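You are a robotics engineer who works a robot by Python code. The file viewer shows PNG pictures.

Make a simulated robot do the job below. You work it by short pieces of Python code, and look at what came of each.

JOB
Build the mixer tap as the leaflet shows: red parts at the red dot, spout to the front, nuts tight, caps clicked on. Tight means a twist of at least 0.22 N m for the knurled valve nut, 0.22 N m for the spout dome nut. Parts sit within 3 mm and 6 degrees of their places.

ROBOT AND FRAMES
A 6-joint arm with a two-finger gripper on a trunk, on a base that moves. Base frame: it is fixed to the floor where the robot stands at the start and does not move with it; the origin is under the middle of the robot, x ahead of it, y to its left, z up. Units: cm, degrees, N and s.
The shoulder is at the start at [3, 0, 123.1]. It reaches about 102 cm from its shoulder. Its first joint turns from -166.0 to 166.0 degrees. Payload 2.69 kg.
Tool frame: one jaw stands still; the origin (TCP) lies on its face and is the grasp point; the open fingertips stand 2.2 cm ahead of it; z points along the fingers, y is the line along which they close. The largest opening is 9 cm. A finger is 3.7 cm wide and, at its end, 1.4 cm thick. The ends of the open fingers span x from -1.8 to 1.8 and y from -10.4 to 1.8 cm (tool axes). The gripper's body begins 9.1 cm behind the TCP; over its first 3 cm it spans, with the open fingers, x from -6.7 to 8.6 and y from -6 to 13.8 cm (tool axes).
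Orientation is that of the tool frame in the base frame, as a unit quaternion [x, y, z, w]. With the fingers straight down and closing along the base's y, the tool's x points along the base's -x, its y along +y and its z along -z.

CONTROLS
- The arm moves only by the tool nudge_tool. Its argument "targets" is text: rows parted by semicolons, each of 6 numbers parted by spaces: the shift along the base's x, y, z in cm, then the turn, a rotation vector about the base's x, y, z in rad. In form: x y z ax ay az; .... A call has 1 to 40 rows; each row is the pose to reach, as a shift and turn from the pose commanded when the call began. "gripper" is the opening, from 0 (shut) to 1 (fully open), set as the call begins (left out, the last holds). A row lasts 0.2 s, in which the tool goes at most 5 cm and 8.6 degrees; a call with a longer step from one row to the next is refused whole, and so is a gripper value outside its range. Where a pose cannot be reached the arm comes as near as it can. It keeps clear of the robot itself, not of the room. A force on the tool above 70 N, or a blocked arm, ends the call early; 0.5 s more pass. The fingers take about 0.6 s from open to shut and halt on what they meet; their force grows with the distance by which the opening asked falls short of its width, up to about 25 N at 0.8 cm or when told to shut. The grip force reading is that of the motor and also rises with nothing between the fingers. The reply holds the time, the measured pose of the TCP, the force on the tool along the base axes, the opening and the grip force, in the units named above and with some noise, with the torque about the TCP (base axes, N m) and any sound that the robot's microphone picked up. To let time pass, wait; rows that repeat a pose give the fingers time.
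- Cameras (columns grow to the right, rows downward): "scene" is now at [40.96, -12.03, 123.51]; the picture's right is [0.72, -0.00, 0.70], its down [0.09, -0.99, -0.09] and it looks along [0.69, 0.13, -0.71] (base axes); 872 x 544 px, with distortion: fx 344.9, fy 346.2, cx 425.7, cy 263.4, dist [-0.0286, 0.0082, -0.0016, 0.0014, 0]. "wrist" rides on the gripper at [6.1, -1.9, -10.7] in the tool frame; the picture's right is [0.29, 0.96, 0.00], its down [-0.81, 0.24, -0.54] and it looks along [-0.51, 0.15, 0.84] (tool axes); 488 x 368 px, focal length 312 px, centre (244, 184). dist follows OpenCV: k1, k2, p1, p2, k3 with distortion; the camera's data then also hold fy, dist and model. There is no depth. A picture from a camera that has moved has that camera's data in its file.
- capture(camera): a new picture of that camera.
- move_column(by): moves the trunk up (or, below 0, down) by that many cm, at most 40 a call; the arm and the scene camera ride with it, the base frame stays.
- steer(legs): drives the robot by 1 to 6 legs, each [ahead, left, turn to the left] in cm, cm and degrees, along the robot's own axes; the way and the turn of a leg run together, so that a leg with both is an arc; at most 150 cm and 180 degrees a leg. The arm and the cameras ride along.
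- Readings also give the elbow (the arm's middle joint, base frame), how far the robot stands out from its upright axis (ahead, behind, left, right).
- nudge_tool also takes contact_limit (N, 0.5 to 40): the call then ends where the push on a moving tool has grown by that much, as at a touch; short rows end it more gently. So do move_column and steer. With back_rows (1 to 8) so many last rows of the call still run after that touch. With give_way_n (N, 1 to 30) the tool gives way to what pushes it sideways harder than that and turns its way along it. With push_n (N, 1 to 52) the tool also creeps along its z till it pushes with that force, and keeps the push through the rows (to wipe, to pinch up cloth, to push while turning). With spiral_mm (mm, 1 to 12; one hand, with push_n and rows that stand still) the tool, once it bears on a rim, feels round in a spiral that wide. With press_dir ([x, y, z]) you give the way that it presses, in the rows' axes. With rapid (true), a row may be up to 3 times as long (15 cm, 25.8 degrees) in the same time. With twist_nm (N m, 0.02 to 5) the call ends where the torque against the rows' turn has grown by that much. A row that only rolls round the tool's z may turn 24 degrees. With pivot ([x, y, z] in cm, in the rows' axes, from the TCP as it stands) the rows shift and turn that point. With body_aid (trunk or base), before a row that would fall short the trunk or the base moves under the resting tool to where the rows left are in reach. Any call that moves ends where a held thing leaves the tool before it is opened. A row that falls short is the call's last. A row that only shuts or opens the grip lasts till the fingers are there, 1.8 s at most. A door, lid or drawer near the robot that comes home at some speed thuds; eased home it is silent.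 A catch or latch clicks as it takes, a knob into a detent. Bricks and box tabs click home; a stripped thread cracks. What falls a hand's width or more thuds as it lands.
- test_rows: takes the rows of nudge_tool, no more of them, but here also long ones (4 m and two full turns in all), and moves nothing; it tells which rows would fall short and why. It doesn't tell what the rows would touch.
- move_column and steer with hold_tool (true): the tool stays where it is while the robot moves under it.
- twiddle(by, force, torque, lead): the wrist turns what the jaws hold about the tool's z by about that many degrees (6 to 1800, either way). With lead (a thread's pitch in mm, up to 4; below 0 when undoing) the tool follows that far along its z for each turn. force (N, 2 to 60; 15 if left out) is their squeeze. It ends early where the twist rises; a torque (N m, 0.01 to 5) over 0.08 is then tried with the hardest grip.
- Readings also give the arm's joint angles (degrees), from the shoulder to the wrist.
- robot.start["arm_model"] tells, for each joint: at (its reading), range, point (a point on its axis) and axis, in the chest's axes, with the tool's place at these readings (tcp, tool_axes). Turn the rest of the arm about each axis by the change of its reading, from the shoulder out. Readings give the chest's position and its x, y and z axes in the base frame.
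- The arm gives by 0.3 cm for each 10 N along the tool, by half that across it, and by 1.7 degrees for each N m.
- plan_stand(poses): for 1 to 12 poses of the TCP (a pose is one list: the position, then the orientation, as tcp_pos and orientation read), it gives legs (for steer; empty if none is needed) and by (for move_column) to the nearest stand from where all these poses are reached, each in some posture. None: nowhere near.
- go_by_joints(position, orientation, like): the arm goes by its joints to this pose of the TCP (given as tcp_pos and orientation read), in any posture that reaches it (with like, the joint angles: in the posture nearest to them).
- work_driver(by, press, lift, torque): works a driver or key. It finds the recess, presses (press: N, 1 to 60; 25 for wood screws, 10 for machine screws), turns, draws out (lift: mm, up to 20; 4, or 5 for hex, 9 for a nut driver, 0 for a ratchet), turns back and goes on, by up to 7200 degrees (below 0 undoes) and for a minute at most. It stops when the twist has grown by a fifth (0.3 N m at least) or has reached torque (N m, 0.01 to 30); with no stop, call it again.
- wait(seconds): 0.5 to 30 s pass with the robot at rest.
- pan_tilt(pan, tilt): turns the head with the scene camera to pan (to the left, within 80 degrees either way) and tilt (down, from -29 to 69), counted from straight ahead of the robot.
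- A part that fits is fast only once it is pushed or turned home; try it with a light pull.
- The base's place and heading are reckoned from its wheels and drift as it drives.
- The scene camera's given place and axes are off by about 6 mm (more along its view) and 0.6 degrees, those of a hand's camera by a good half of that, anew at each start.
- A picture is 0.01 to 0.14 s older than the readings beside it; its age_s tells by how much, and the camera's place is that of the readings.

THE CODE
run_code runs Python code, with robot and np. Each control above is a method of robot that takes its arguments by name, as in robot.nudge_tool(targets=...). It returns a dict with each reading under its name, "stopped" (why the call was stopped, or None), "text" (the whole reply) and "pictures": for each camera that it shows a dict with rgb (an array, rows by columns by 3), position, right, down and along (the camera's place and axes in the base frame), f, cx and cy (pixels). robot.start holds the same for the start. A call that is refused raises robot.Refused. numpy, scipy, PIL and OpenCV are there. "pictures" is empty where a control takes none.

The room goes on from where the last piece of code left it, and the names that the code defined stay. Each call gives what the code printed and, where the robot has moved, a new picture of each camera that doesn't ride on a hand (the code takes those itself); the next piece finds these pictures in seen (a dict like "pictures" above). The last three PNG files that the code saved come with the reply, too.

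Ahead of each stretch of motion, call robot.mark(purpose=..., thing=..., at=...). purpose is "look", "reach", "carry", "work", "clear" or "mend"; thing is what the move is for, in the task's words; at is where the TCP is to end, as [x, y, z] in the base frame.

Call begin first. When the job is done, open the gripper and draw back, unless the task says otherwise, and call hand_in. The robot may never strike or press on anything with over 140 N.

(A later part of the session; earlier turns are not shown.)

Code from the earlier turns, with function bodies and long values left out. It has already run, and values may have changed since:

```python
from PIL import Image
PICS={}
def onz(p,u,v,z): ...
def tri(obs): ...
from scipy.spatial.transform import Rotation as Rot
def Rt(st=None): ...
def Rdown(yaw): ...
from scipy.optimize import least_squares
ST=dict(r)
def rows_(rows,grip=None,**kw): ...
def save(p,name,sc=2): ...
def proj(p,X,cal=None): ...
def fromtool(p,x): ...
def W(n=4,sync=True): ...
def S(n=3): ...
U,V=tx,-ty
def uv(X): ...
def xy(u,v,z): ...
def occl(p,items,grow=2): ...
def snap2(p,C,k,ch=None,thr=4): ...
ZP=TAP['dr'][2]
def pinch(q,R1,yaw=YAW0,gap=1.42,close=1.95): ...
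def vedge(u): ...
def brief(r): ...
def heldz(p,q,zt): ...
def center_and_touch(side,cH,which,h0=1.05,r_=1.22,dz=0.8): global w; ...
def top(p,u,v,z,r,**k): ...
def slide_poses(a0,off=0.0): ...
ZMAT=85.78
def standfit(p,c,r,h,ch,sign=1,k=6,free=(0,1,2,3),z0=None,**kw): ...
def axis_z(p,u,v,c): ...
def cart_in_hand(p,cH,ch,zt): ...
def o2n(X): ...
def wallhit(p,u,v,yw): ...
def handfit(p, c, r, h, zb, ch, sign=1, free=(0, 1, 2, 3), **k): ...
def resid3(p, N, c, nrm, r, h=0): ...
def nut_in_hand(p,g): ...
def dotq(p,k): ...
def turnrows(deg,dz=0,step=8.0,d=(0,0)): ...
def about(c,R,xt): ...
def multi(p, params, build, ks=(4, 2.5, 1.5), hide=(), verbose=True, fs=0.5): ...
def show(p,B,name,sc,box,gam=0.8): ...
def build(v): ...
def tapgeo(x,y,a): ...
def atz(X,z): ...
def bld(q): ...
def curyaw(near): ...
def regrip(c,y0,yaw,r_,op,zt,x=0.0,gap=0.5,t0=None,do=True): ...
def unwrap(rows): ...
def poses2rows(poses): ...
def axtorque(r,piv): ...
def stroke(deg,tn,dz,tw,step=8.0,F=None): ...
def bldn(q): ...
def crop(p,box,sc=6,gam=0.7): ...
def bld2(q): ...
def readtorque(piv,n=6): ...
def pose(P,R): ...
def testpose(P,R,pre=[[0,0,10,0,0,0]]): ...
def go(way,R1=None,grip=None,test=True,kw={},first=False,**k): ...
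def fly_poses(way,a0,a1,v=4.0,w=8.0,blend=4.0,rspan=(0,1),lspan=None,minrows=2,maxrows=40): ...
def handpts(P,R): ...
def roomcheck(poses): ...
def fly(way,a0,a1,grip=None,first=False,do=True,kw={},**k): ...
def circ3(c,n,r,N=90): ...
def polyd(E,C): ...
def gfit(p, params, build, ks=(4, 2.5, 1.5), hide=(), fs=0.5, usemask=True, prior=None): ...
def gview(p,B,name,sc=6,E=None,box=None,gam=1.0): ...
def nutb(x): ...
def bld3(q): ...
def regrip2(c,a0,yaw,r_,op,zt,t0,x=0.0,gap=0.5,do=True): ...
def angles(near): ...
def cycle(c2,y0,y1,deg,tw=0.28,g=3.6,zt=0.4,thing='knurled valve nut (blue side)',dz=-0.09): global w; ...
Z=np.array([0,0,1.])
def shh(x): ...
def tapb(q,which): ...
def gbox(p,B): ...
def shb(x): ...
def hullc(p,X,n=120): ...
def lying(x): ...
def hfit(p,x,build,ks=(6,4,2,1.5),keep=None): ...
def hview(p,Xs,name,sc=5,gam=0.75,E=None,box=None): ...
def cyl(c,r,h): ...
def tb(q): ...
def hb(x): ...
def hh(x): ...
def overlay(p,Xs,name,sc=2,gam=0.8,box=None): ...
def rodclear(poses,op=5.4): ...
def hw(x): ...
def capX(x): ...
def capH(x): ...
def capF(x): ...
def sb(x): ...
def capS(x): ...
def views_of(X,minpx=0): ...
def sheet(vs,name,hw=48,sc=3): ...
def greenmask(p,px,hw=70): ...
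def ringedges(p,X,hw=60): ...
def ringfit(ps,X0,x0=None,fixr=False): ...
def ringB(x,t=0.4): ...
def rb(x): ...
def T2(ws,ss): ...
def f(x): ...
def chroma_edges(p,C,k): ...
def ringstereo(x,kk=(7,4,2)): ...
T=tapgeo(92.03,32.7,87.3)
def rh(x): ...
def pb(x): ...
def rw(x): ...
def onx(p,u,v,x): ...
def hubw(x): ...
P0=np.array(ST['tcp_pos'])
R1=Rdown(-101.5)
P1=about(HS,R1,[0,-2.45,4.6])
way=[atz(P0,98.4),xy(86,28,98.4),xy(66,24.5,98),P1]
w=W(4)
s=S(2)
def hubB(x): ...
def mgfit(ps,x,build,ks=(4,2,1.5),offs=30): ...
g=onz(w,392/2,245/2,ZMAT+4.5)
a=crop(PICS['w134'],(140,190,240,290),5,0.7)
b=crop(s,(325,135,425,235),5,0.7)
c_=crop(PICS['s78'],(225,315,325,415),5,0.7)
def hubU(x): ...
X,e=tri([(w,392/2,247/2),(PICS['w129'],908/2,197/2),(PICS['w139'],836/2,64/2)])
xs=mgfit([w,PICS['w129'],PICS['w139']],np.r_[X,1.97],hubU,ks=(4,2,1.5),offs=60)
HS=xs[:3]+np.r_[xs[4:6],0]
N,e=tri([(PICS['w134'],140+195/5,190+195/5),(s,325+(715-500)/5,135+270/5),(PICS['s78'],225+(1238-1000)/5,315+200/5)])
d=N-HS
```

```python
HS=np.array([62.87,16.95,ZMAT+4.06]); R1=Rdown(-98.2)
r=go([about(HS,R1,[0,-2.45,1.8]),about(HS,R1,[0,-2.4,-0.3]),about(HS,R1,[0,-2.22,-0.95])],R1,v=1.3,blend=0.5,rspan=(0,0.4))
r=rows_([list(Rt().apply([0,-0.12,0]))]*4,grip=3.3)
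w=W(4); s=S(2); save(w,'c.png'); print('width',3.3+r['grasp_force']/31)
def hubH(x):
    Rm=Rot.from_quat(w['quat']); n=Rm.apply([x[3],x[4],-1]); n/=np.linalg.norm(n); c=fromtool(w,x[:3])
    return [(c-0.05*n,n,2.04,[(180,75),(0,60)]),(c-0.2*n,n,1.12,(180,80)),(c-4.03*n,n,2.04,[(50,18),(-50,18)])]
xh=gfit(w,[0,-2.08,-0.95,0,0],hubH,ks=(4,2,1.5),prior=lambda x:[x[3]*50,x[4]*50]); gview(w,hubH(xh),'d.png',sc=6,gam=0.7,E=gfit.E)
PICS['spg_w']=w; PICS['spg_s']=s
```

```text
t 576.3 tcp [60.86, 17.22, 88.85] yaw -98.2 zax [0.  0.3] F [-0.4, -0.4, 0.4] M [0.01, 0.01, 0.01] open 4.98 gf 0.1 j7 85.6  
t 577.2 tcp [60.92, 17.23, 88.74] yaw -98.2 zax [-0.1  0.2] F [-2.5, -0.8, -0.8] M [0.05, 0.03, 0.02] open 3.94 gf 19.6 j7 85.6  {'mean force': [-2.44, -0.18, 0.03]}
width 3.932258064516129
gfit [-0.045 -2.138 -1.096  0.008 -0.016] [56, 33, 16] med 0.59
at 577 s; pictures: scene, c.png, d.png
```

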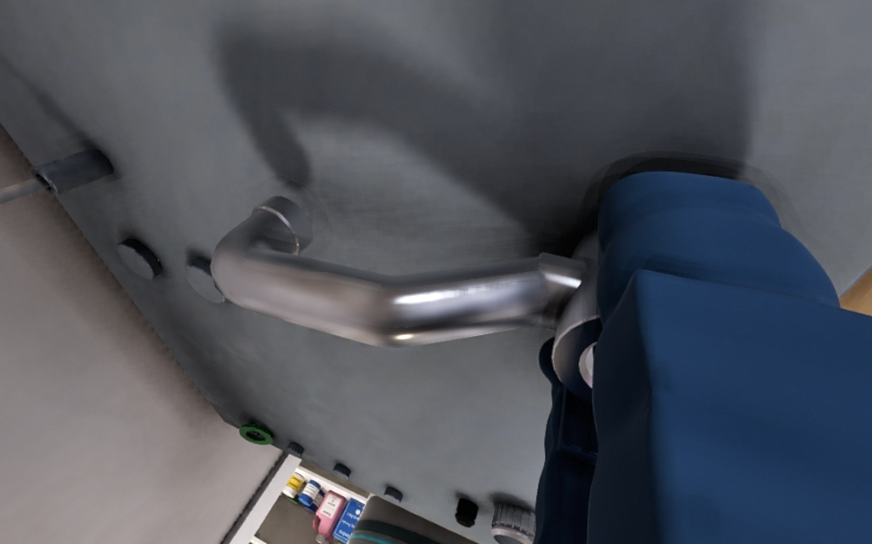

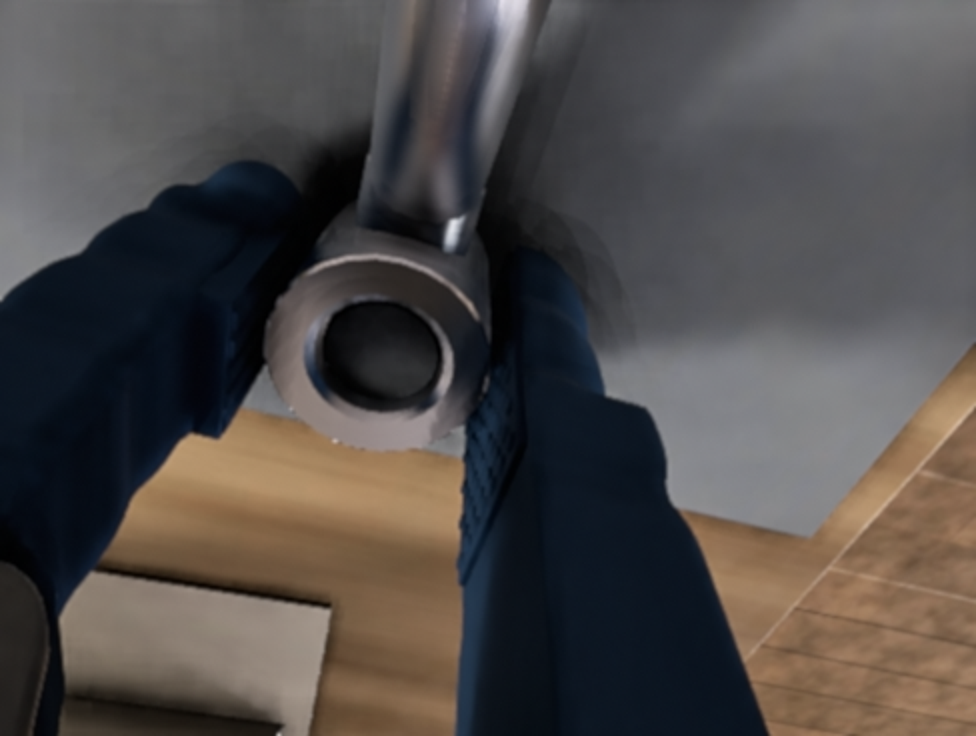

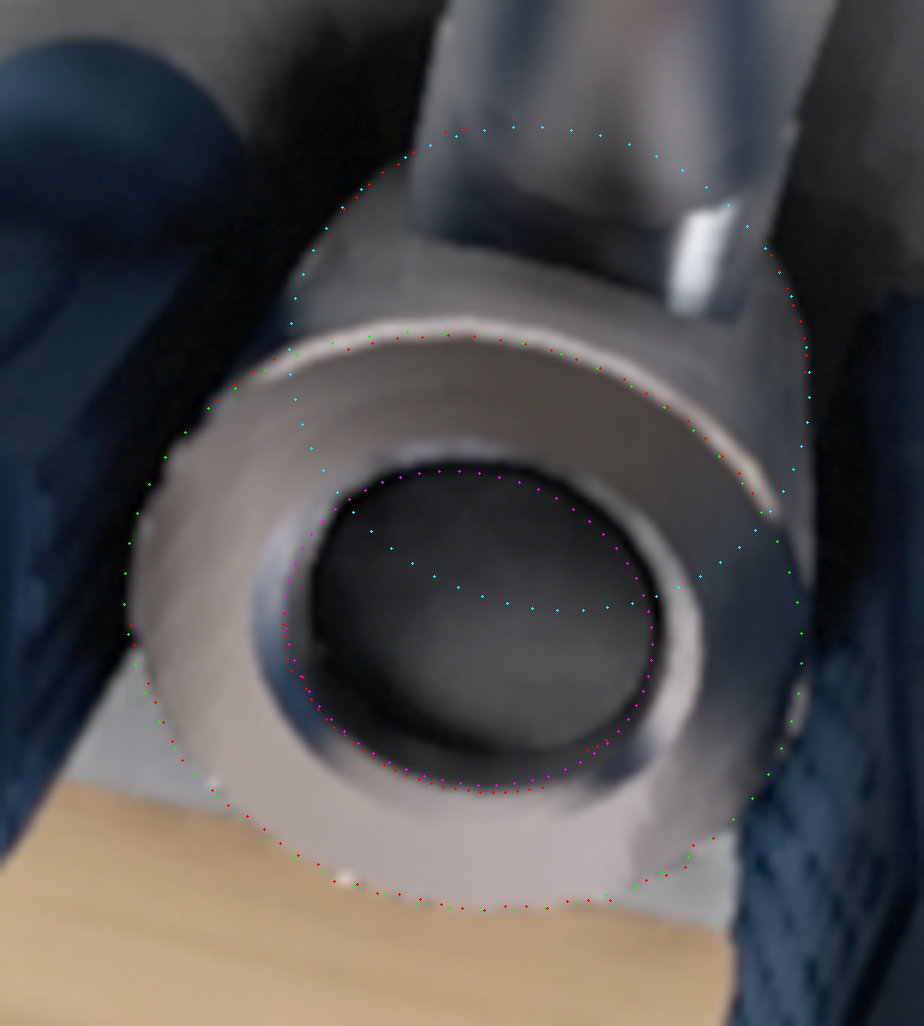

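```python
robot.mark(purpose='carry',thing='spout',at=[float(v) for v in atz(T['P'],91.5)+[0,-2.1,0]])
w=W(2); print(ST['tcp_pos'],ST['opening'])
rows=[[-0.05,0,0],[-0.05,0,0.15],[-0.05,0,0.4],[-0.05,0,0.7],[-0.05,0,1.0]]+[[-0.05,0,1.0]]*3
r=rows_(rows,grip=2.9)
w=W(4); s=S(2); save(w,'c.png'); xh=gfit(w,xh,hubH,ks=(3,2,1.5),prior=lambda x:[x[3]*50,x[4]*50]); gview(w,hubH(xh),'d.png',sc=5,gam=0.7,E=gfit.E)
```

```text
[60.688, 17.305, 88.711] 3.94
t 579.0 tcp [61.04, 17.12, 89.69] yaw -98.4 zax [0.  0.3] F [0.3, 0.0, -2.9] M [0.15, 0.04, -0.01] open 3.94 gf 24.7 j7 85.8  {'mean force': [-0.18, 0.39, -2.32]}
gfit [-0.032 -2.146 -1.102  0.005 -0.018] [58, 29, 15] med 0.51
at 579 s; pictures: scene, c.png, d.png
```

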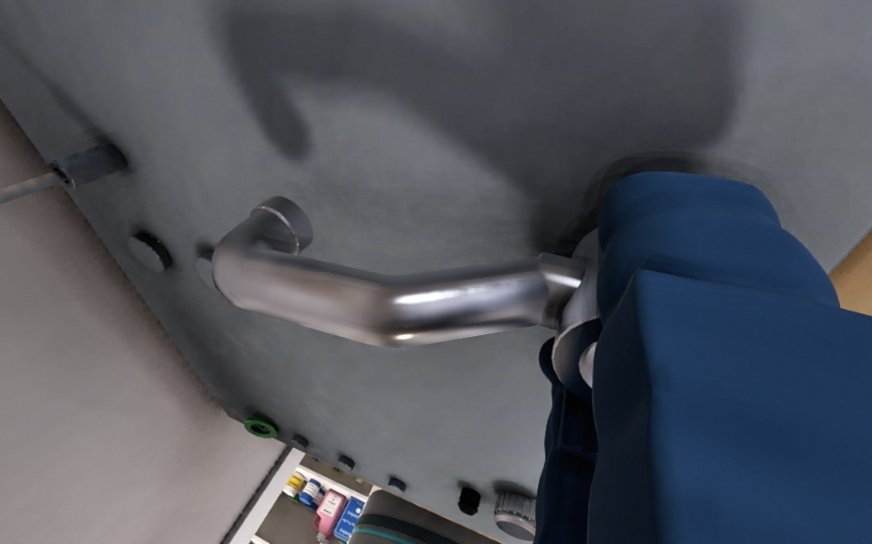

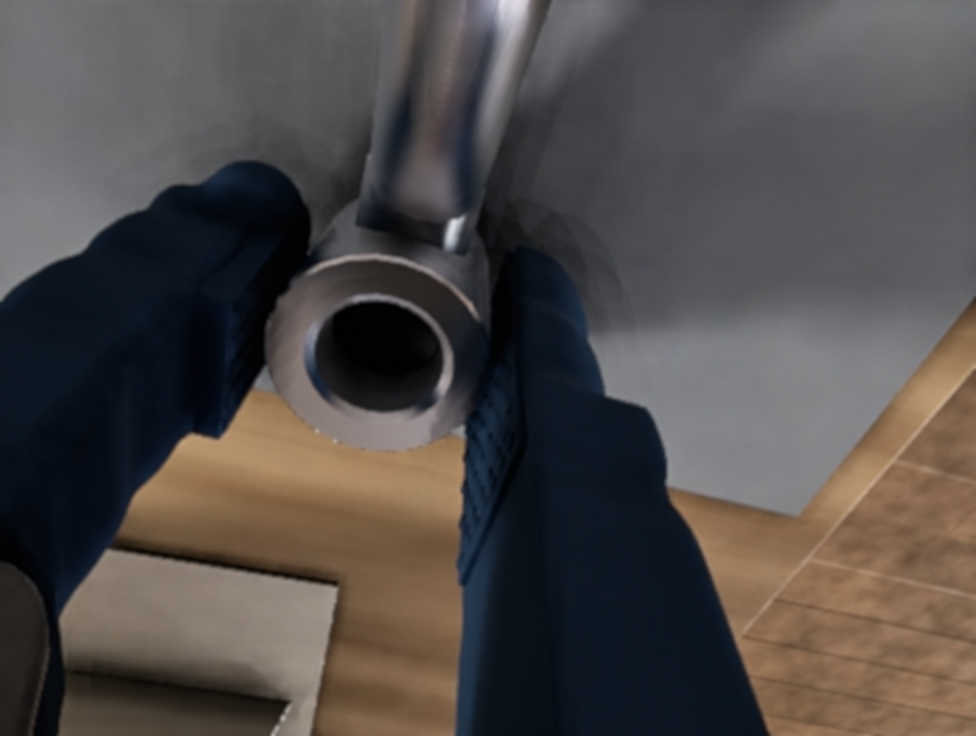

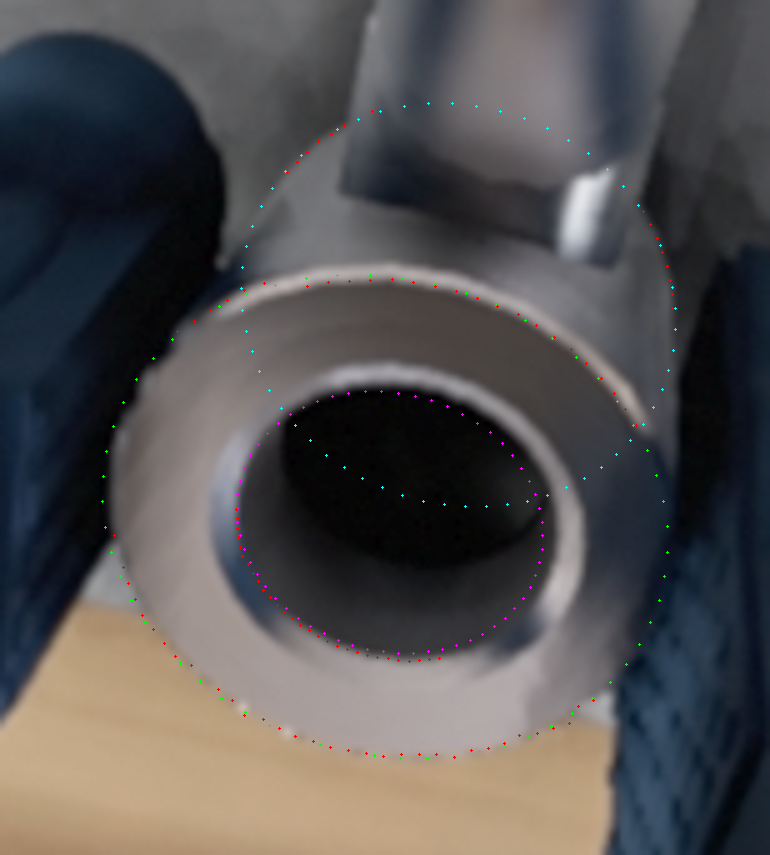

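```python
import inspect
w=W(3); s=S()
Image.fromarray(w['rgb']).resize((976,736)).save('c.png'); Image.fromarray(s['rgb']).resize((1744,1088)).save('d.png')
print(ST['tcp_pos'],curyaw(-98),xh,T)
```

```text
[60.812, 17.292, 89.693] -98.35098995374244 [-0.032 -2.146 -1.102  0.005 -0.018] {'e': array([0.047, 0.999, 0.   ]), 'f': array([ 0.999, -0.047,  0.   ]), 'P': array([92.03 , 32.7  , 89.007]), 'R': array([91.678, 25.033, 89.007]), 'B': array([92.382, 40.367, 89.007]), 'dr': array([94.414, 28.652, 86.52 ]), 'db': array([94.785, 36.518, 86.52 ]), 'G': array([89.068, 32.84 , 89.007])}
at 579 s; pictures: c.png, d.png
```

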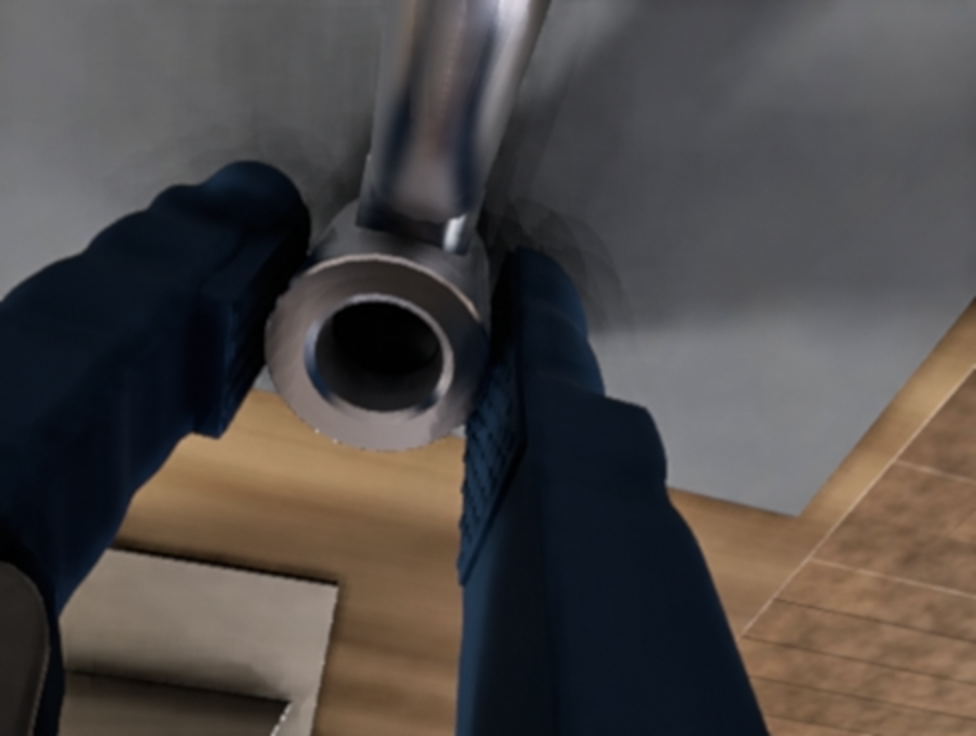

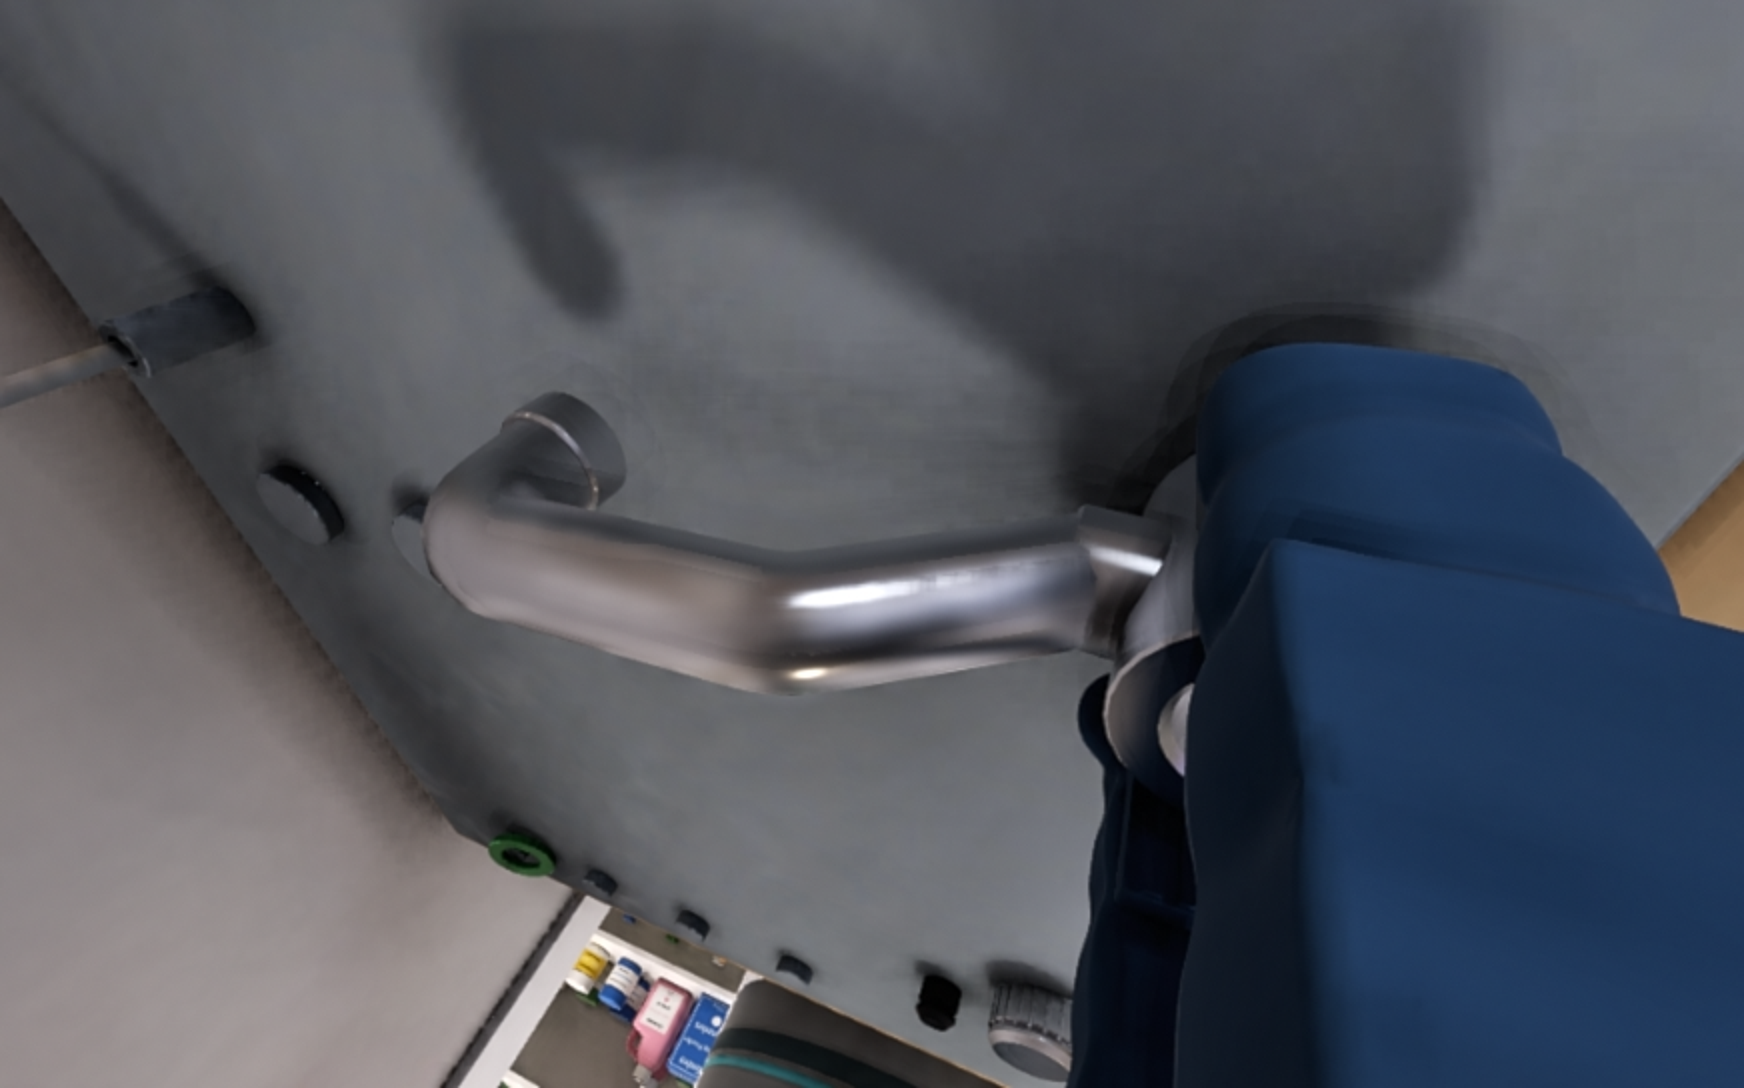

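```python
P=np.array(ST['tcp_pos'])
robot.mark(purpose='carry',thing='spout',at=[float(P[0]),float(P[1]),float(P[2]+4.0)])
r=rows_([[0,0,z] for z in (0.3,0.9,1.7,2.5,3.2,3.7,4.0)],contact_limit=8)
w=W(3); x=gfit(w,xh,hubH); gview(w,hubH(x),'c.png',4,gfit.E); s=S(); save(s,'d.png',1.5)
```

```text
t 581.2 tcp [60.92, 17.15, 93.9] yaw -98.3 zax [-0.1  0.2] F [-0.1, 0.8, -2.8] M [0.19, 0.04, 0.03] open 3.94 gf 24.7 j7 85.5  
gfit [-0.092 -2.084 -1.014  0.012 -0.001] [56, 13, 16] med 0.3
at 581 s; pictures: scene, c.png, d.png
```

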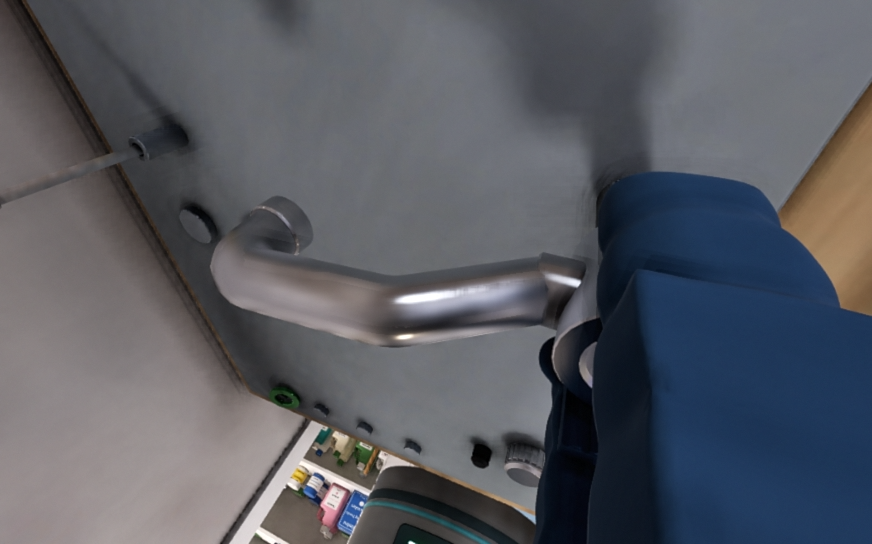

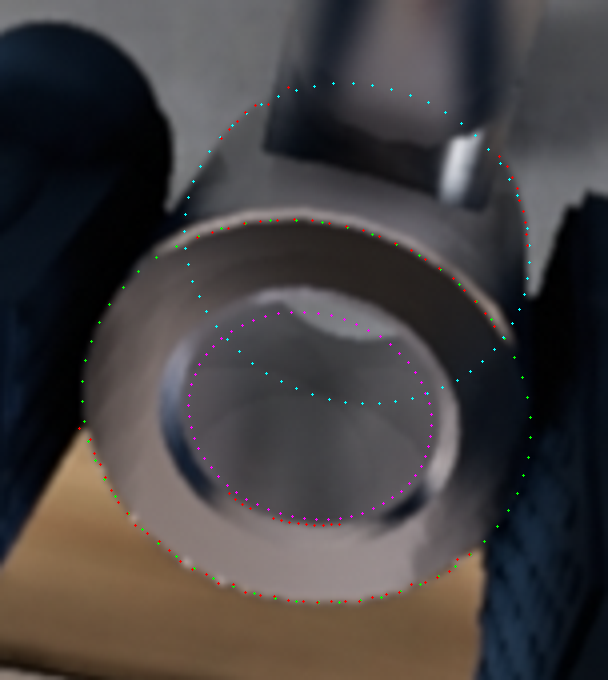

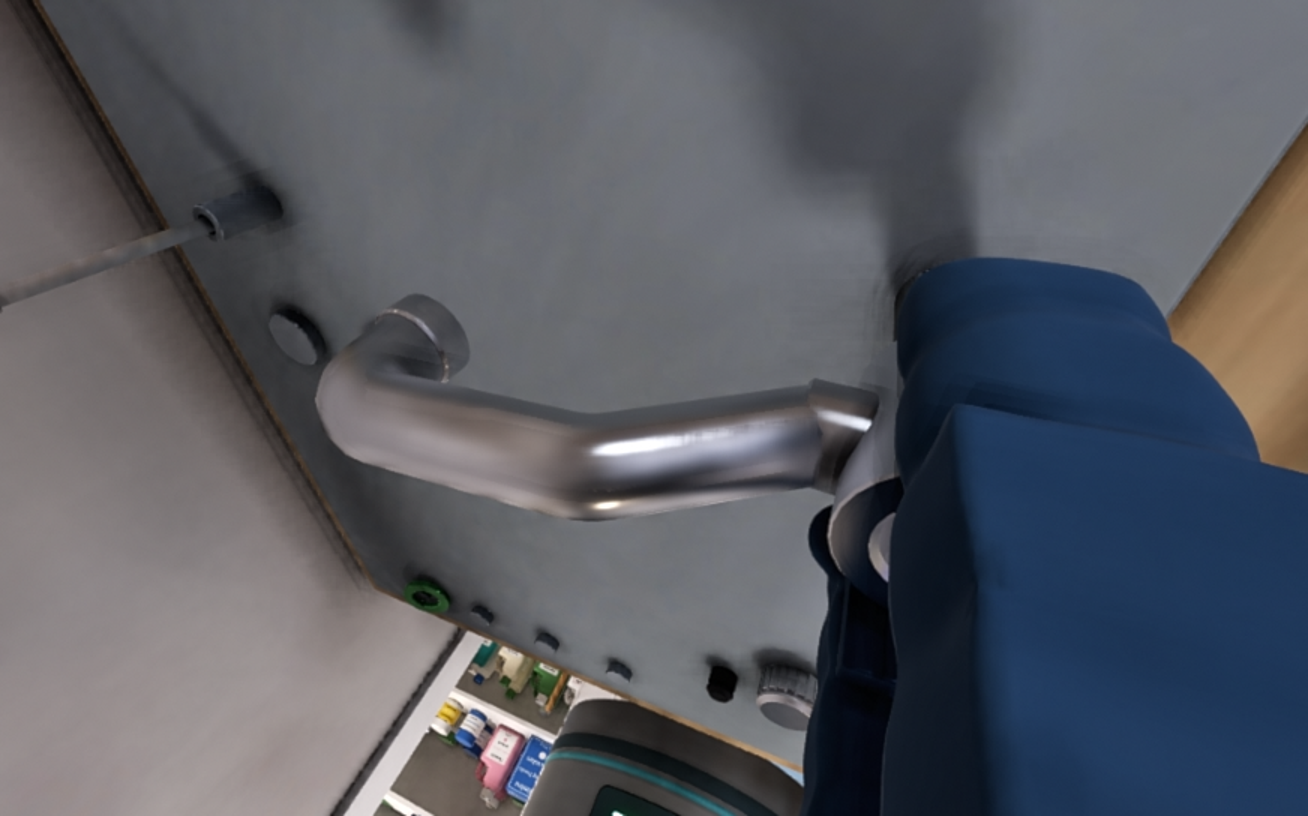

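```python
xh=x.copy(); PICS['sp_free_w']=w; PICS['sp_free_s']=s
Xs=[]
for dx,dy in [(0,0),(2.5,-3.2),(1.5,-2.5),(3,3.5),(4,-4)]:
    c=np.array([xh[0]+dx,xh[1]+dy,98.6-92.98])
    pts=[]
    for (dz,r_) in [(0,1.056),(-1.36,0.48),(4.6,1.97)]:
        a=np.linspace(0,2*np.pi,40); pts+=[fromtool(w,c+[r_*np.cos(t),r_*np.sin(t),dz]) for t in a]
    Xs.append(np.array(pts))
overlay(w,Xs,'c.png',2)
print(uv(ST['tcp_pos']),uv(T['P']),ST['joint angles'],ST.get('chest position'))
```

```text
[58.058 24.911 93.89 ] [87.052 44.281 89.007] [5.2, 62.9, 0.0, 65.3, -0.2, 51.3, 85.5] [131.92, 1.06, 123.18]
at 581 s; pictures: c.png
```

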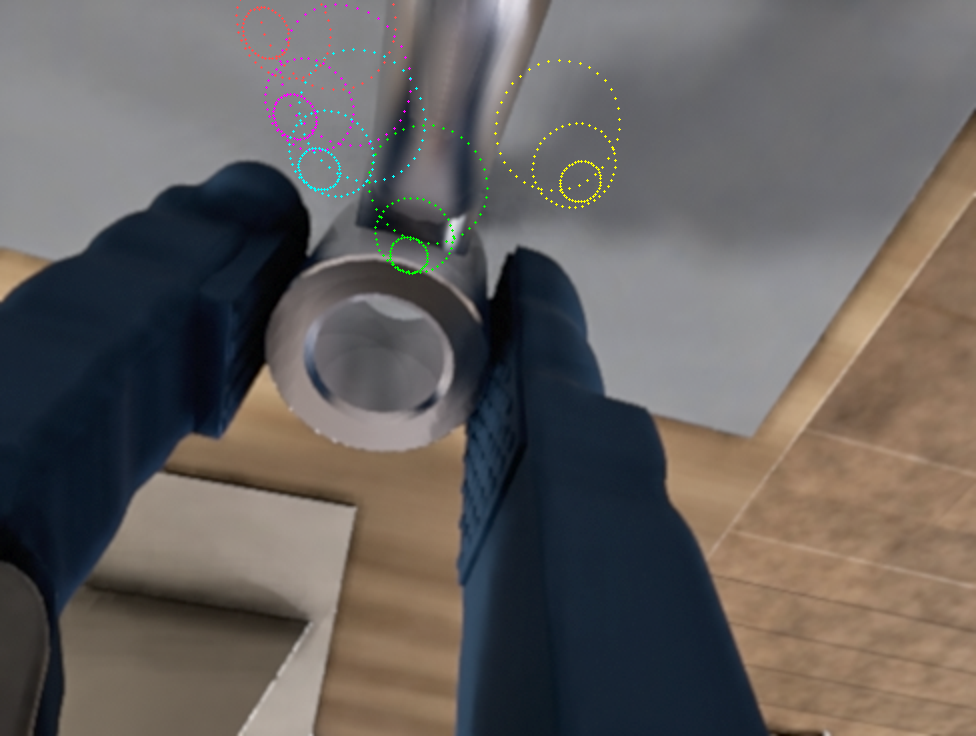

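```python
PP=np.array([92.15,32.75,0]); YF=-2.7
R=Rdown(YF); hub_t=np.array([xh[0],xh[1],xh[2]])
c=atz(PP-1.8*T['f']-2.9*T['e'],98.6+1.02)
Pe=about(c,R,hub_t); print(Pe,uv(Pe))
P=np.array(ST['tcp_pos'])
way=[atz(P+[1,0,0],98.0),xy(78,29,98.8),Pe]
poses=fly(way,(-98.3,0,0),(YF,0,0),do=False,v=2.4,w=5.0,blend=5,rspan=(0.05,0.9))
# clearance of fingers and spout against the leaflet
def leafd(X):
    u=X@U; v=X@V; z=X[:,2]; d=(u-(79.3-(np.minimum(z,111)-85.2)*np.tan(np.radians(30))))*np.cos(np.radians(30)); return np.maximum(np.maximum(d,39.7-v),z-111).min()
pts=np.array([[x_,y_,z_] for x_ in (-2.4,2.4) for y_,z_ in [(-6,2.2),(2,2.2),(-7,-4),(4,-4),(-7,-8)]]+[[14.5,-2.1,3],[7,-2.1,-3]])
print(min(leafd(P_+R_.apply(pts)) for P_,R_ in poses))
robot.mark(purpose='carry',thing='spout',at=[float(v) for v in about(atz(PP,92.5),R,hub_t)])
r=fly(way,(-98.3,0,0),(YF,0,0),v=2.4,w=5.0,blend=5,rspan=(0.05,0.9))
w=W(4); x=gfit(w,xh,hubH); q=gfit(w,PP[:2],pb,usemask=False); gview(w,hubH(x)+pb(q),'c.png',4,gfit.E); s=S(); save(s,'d.png',2)
```

```text
[90.209 27.852 98.606] [85.871 39.238 98.606]
28 rows; wall, leaflet (np.float64(30.1), np.float64(5.0)) 
4.259875379452982
28 rows; wall, leaflet (np.float64(30.1), np.float64(5.0)) 
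t 587.1 tcp [90.4, 27.9, 98.44] yaw -2.7 zax [ 0.5 -0.1] F [0.1, -0.5, -2.4] M [-0.08, 0.14, 0.02] open 3.94 gf 24.8 j7 -31.2  
gfit [-0.092 -2.087 -1.008  0.002 -0.005] [53, 3, 14] med 0.24
gfit [92.274 32.744] [28, 46, 6] med 0.51
at 587 s; pictures: scene, c.png, d.png
```

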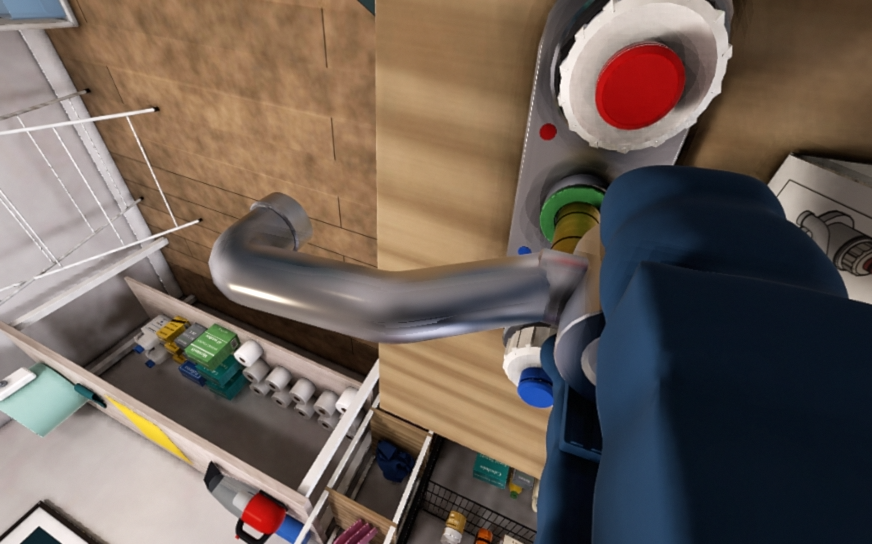

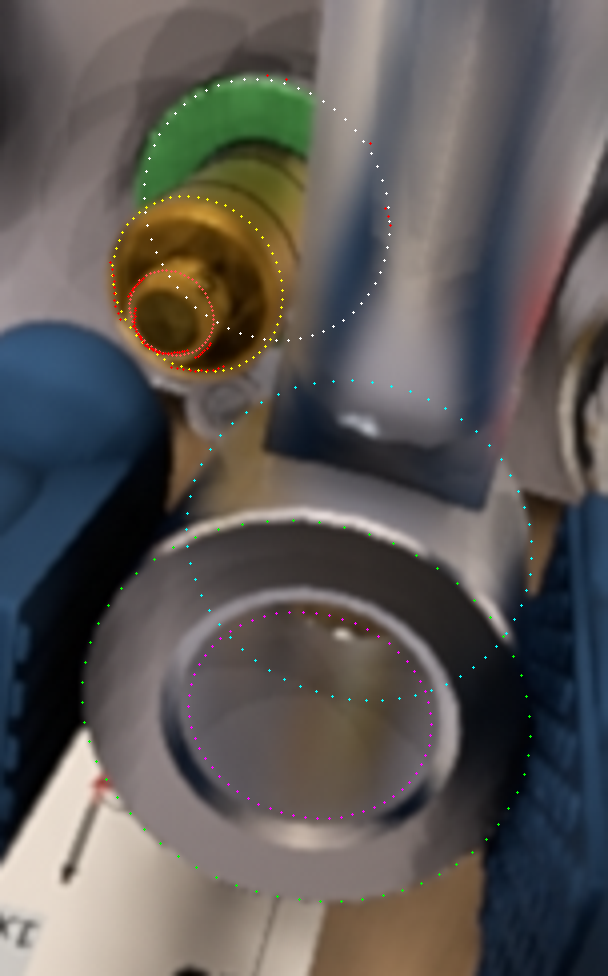

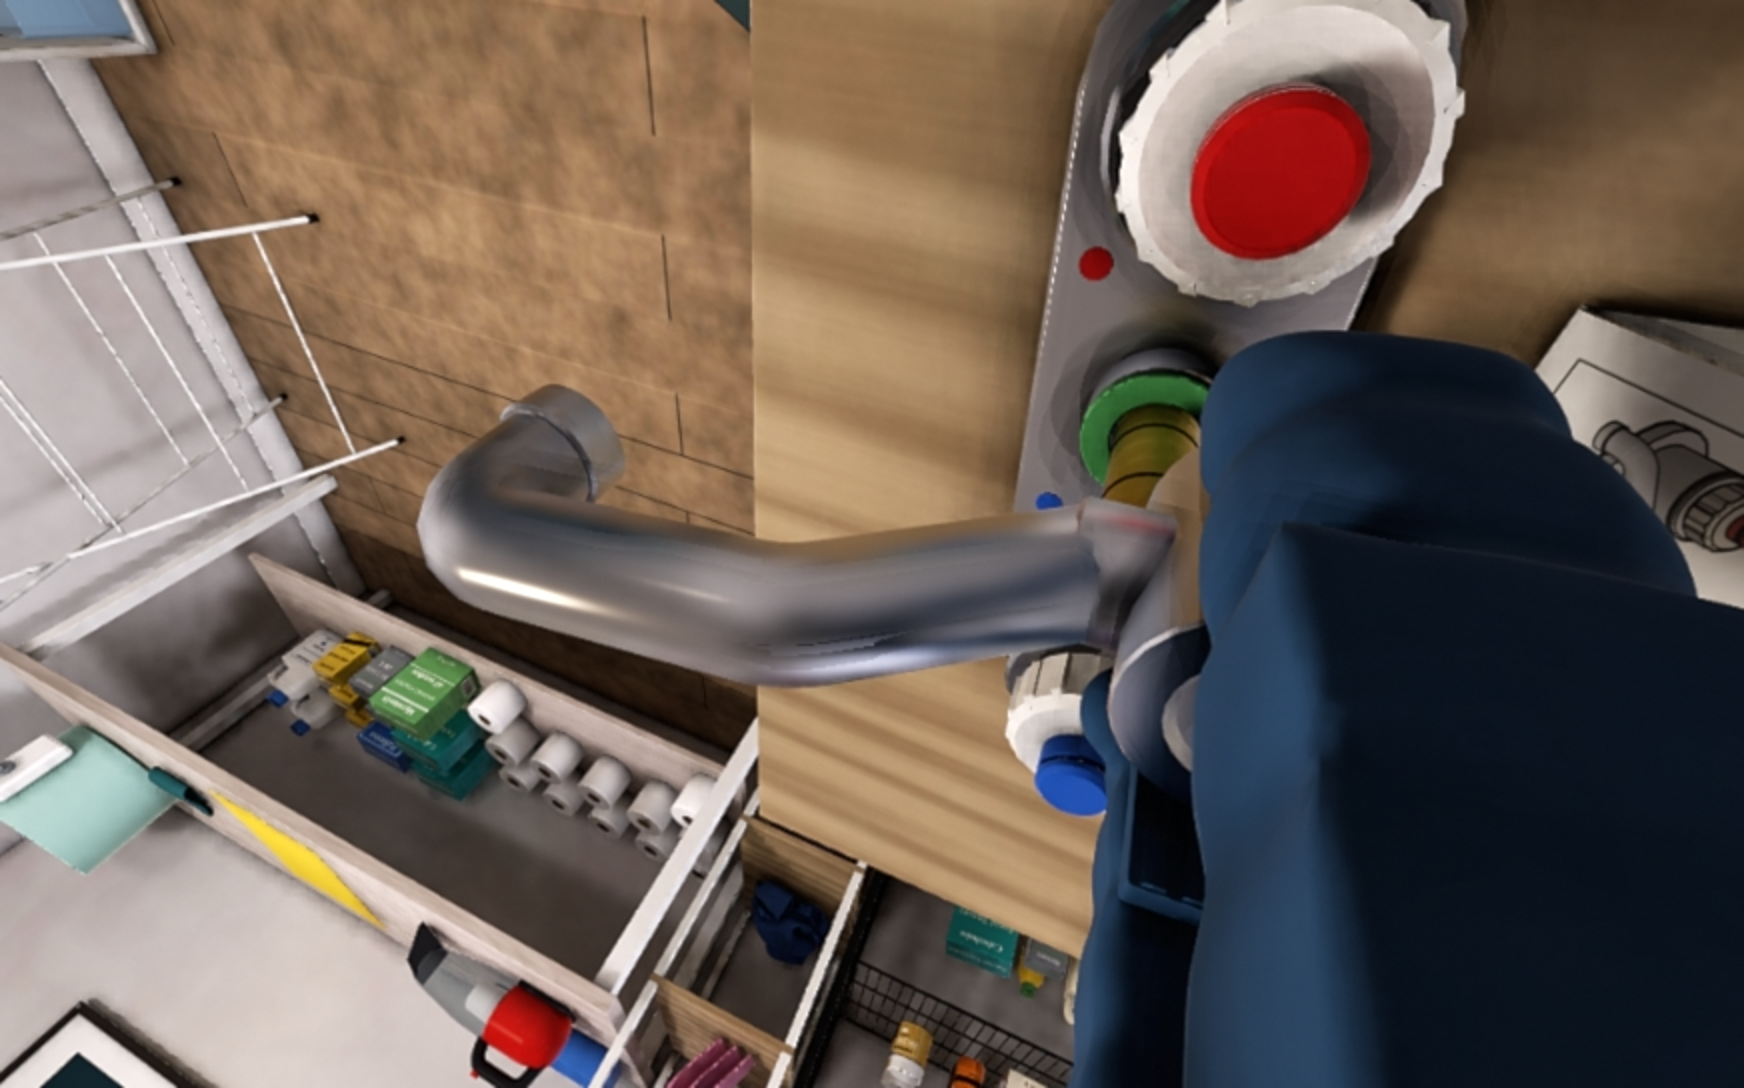

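```python
xh=x.copy()
B=pb([92.15,32.78])+[(np.array([92.15,32.78,88.42]),Z,1.97,None)]
Cs=proj(w,np.array([[92.15,32.75,92.9]]))[0]; box=(int(Cs[0]-32),int(Cs[1]-60),int(Cs[0]+42),int(Cs[1]+40))
gview(w,B,'c.png',10,None,box=box,gam=0.7)
Image.fromarray(crop(w,box,10,0.7)).save('d.png'); print(box)
```

```text
(128, 13, 202, 113)
at 587 s; pictures: c.png, d.png
```

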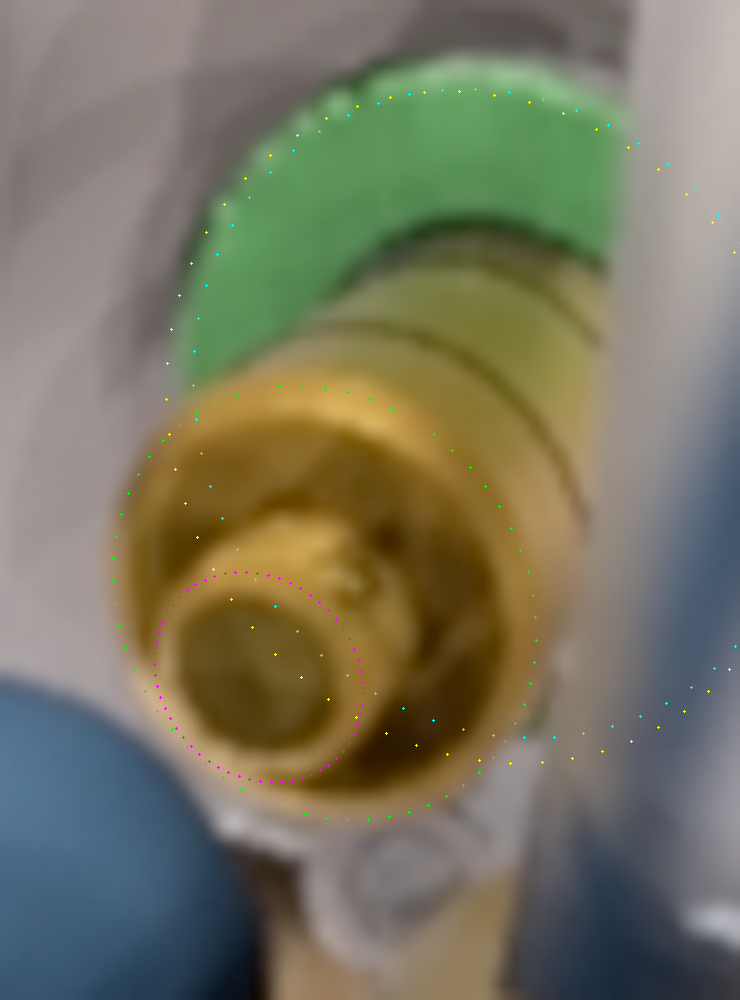

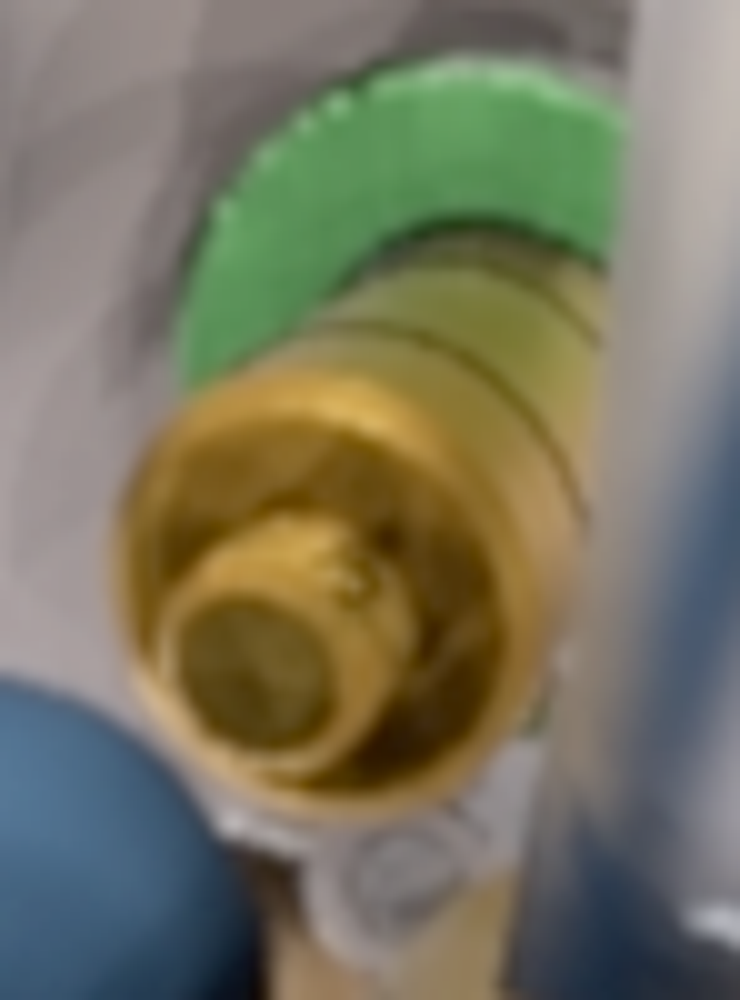

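```python
dr=onz(s,1095/2-.25,263/2-.25,ZP); db=onz(s,1047/2-.25,502/2-.25,ZP); print(dr,db,np.degrees(np.arctan2(*(db-dr)[[1,0]])))
PP=np.array([92.16,32.77,0]); hb=np.array([-0.10,-2.07,3.05]); R=Rdown(YF)
robot.mark(purpose='carry',thing='spout',at=[float(v) for v in about(atz(PP,88.45),R,hb)])
r=go([about(atz(PP,95.3),R,hb),about(atz(PP,93.5),R,hb)],R,v=1.3,blend=0.8)
w=W(3); print(fromtool(w,hb)); s=S(); save(s,'d.png',2); save(w,'c.png',2)
```

```text
[94.89  28.376 86.52 ] [95.195 36.212 86.52 ] 87.77088895818396
t 588.7 tcp [92.21, 30.64, 96.48] yaw -2.7 zax [-0.  -0.2] F [0.1, -0.7, -3.0] M [-0.06, 0.16, 0.02] open 3.94 gf 24.7 j7 -35.8  
[92.203 32.602 93.555]
at 589 s; pictures: scene, d.png, c.png
```

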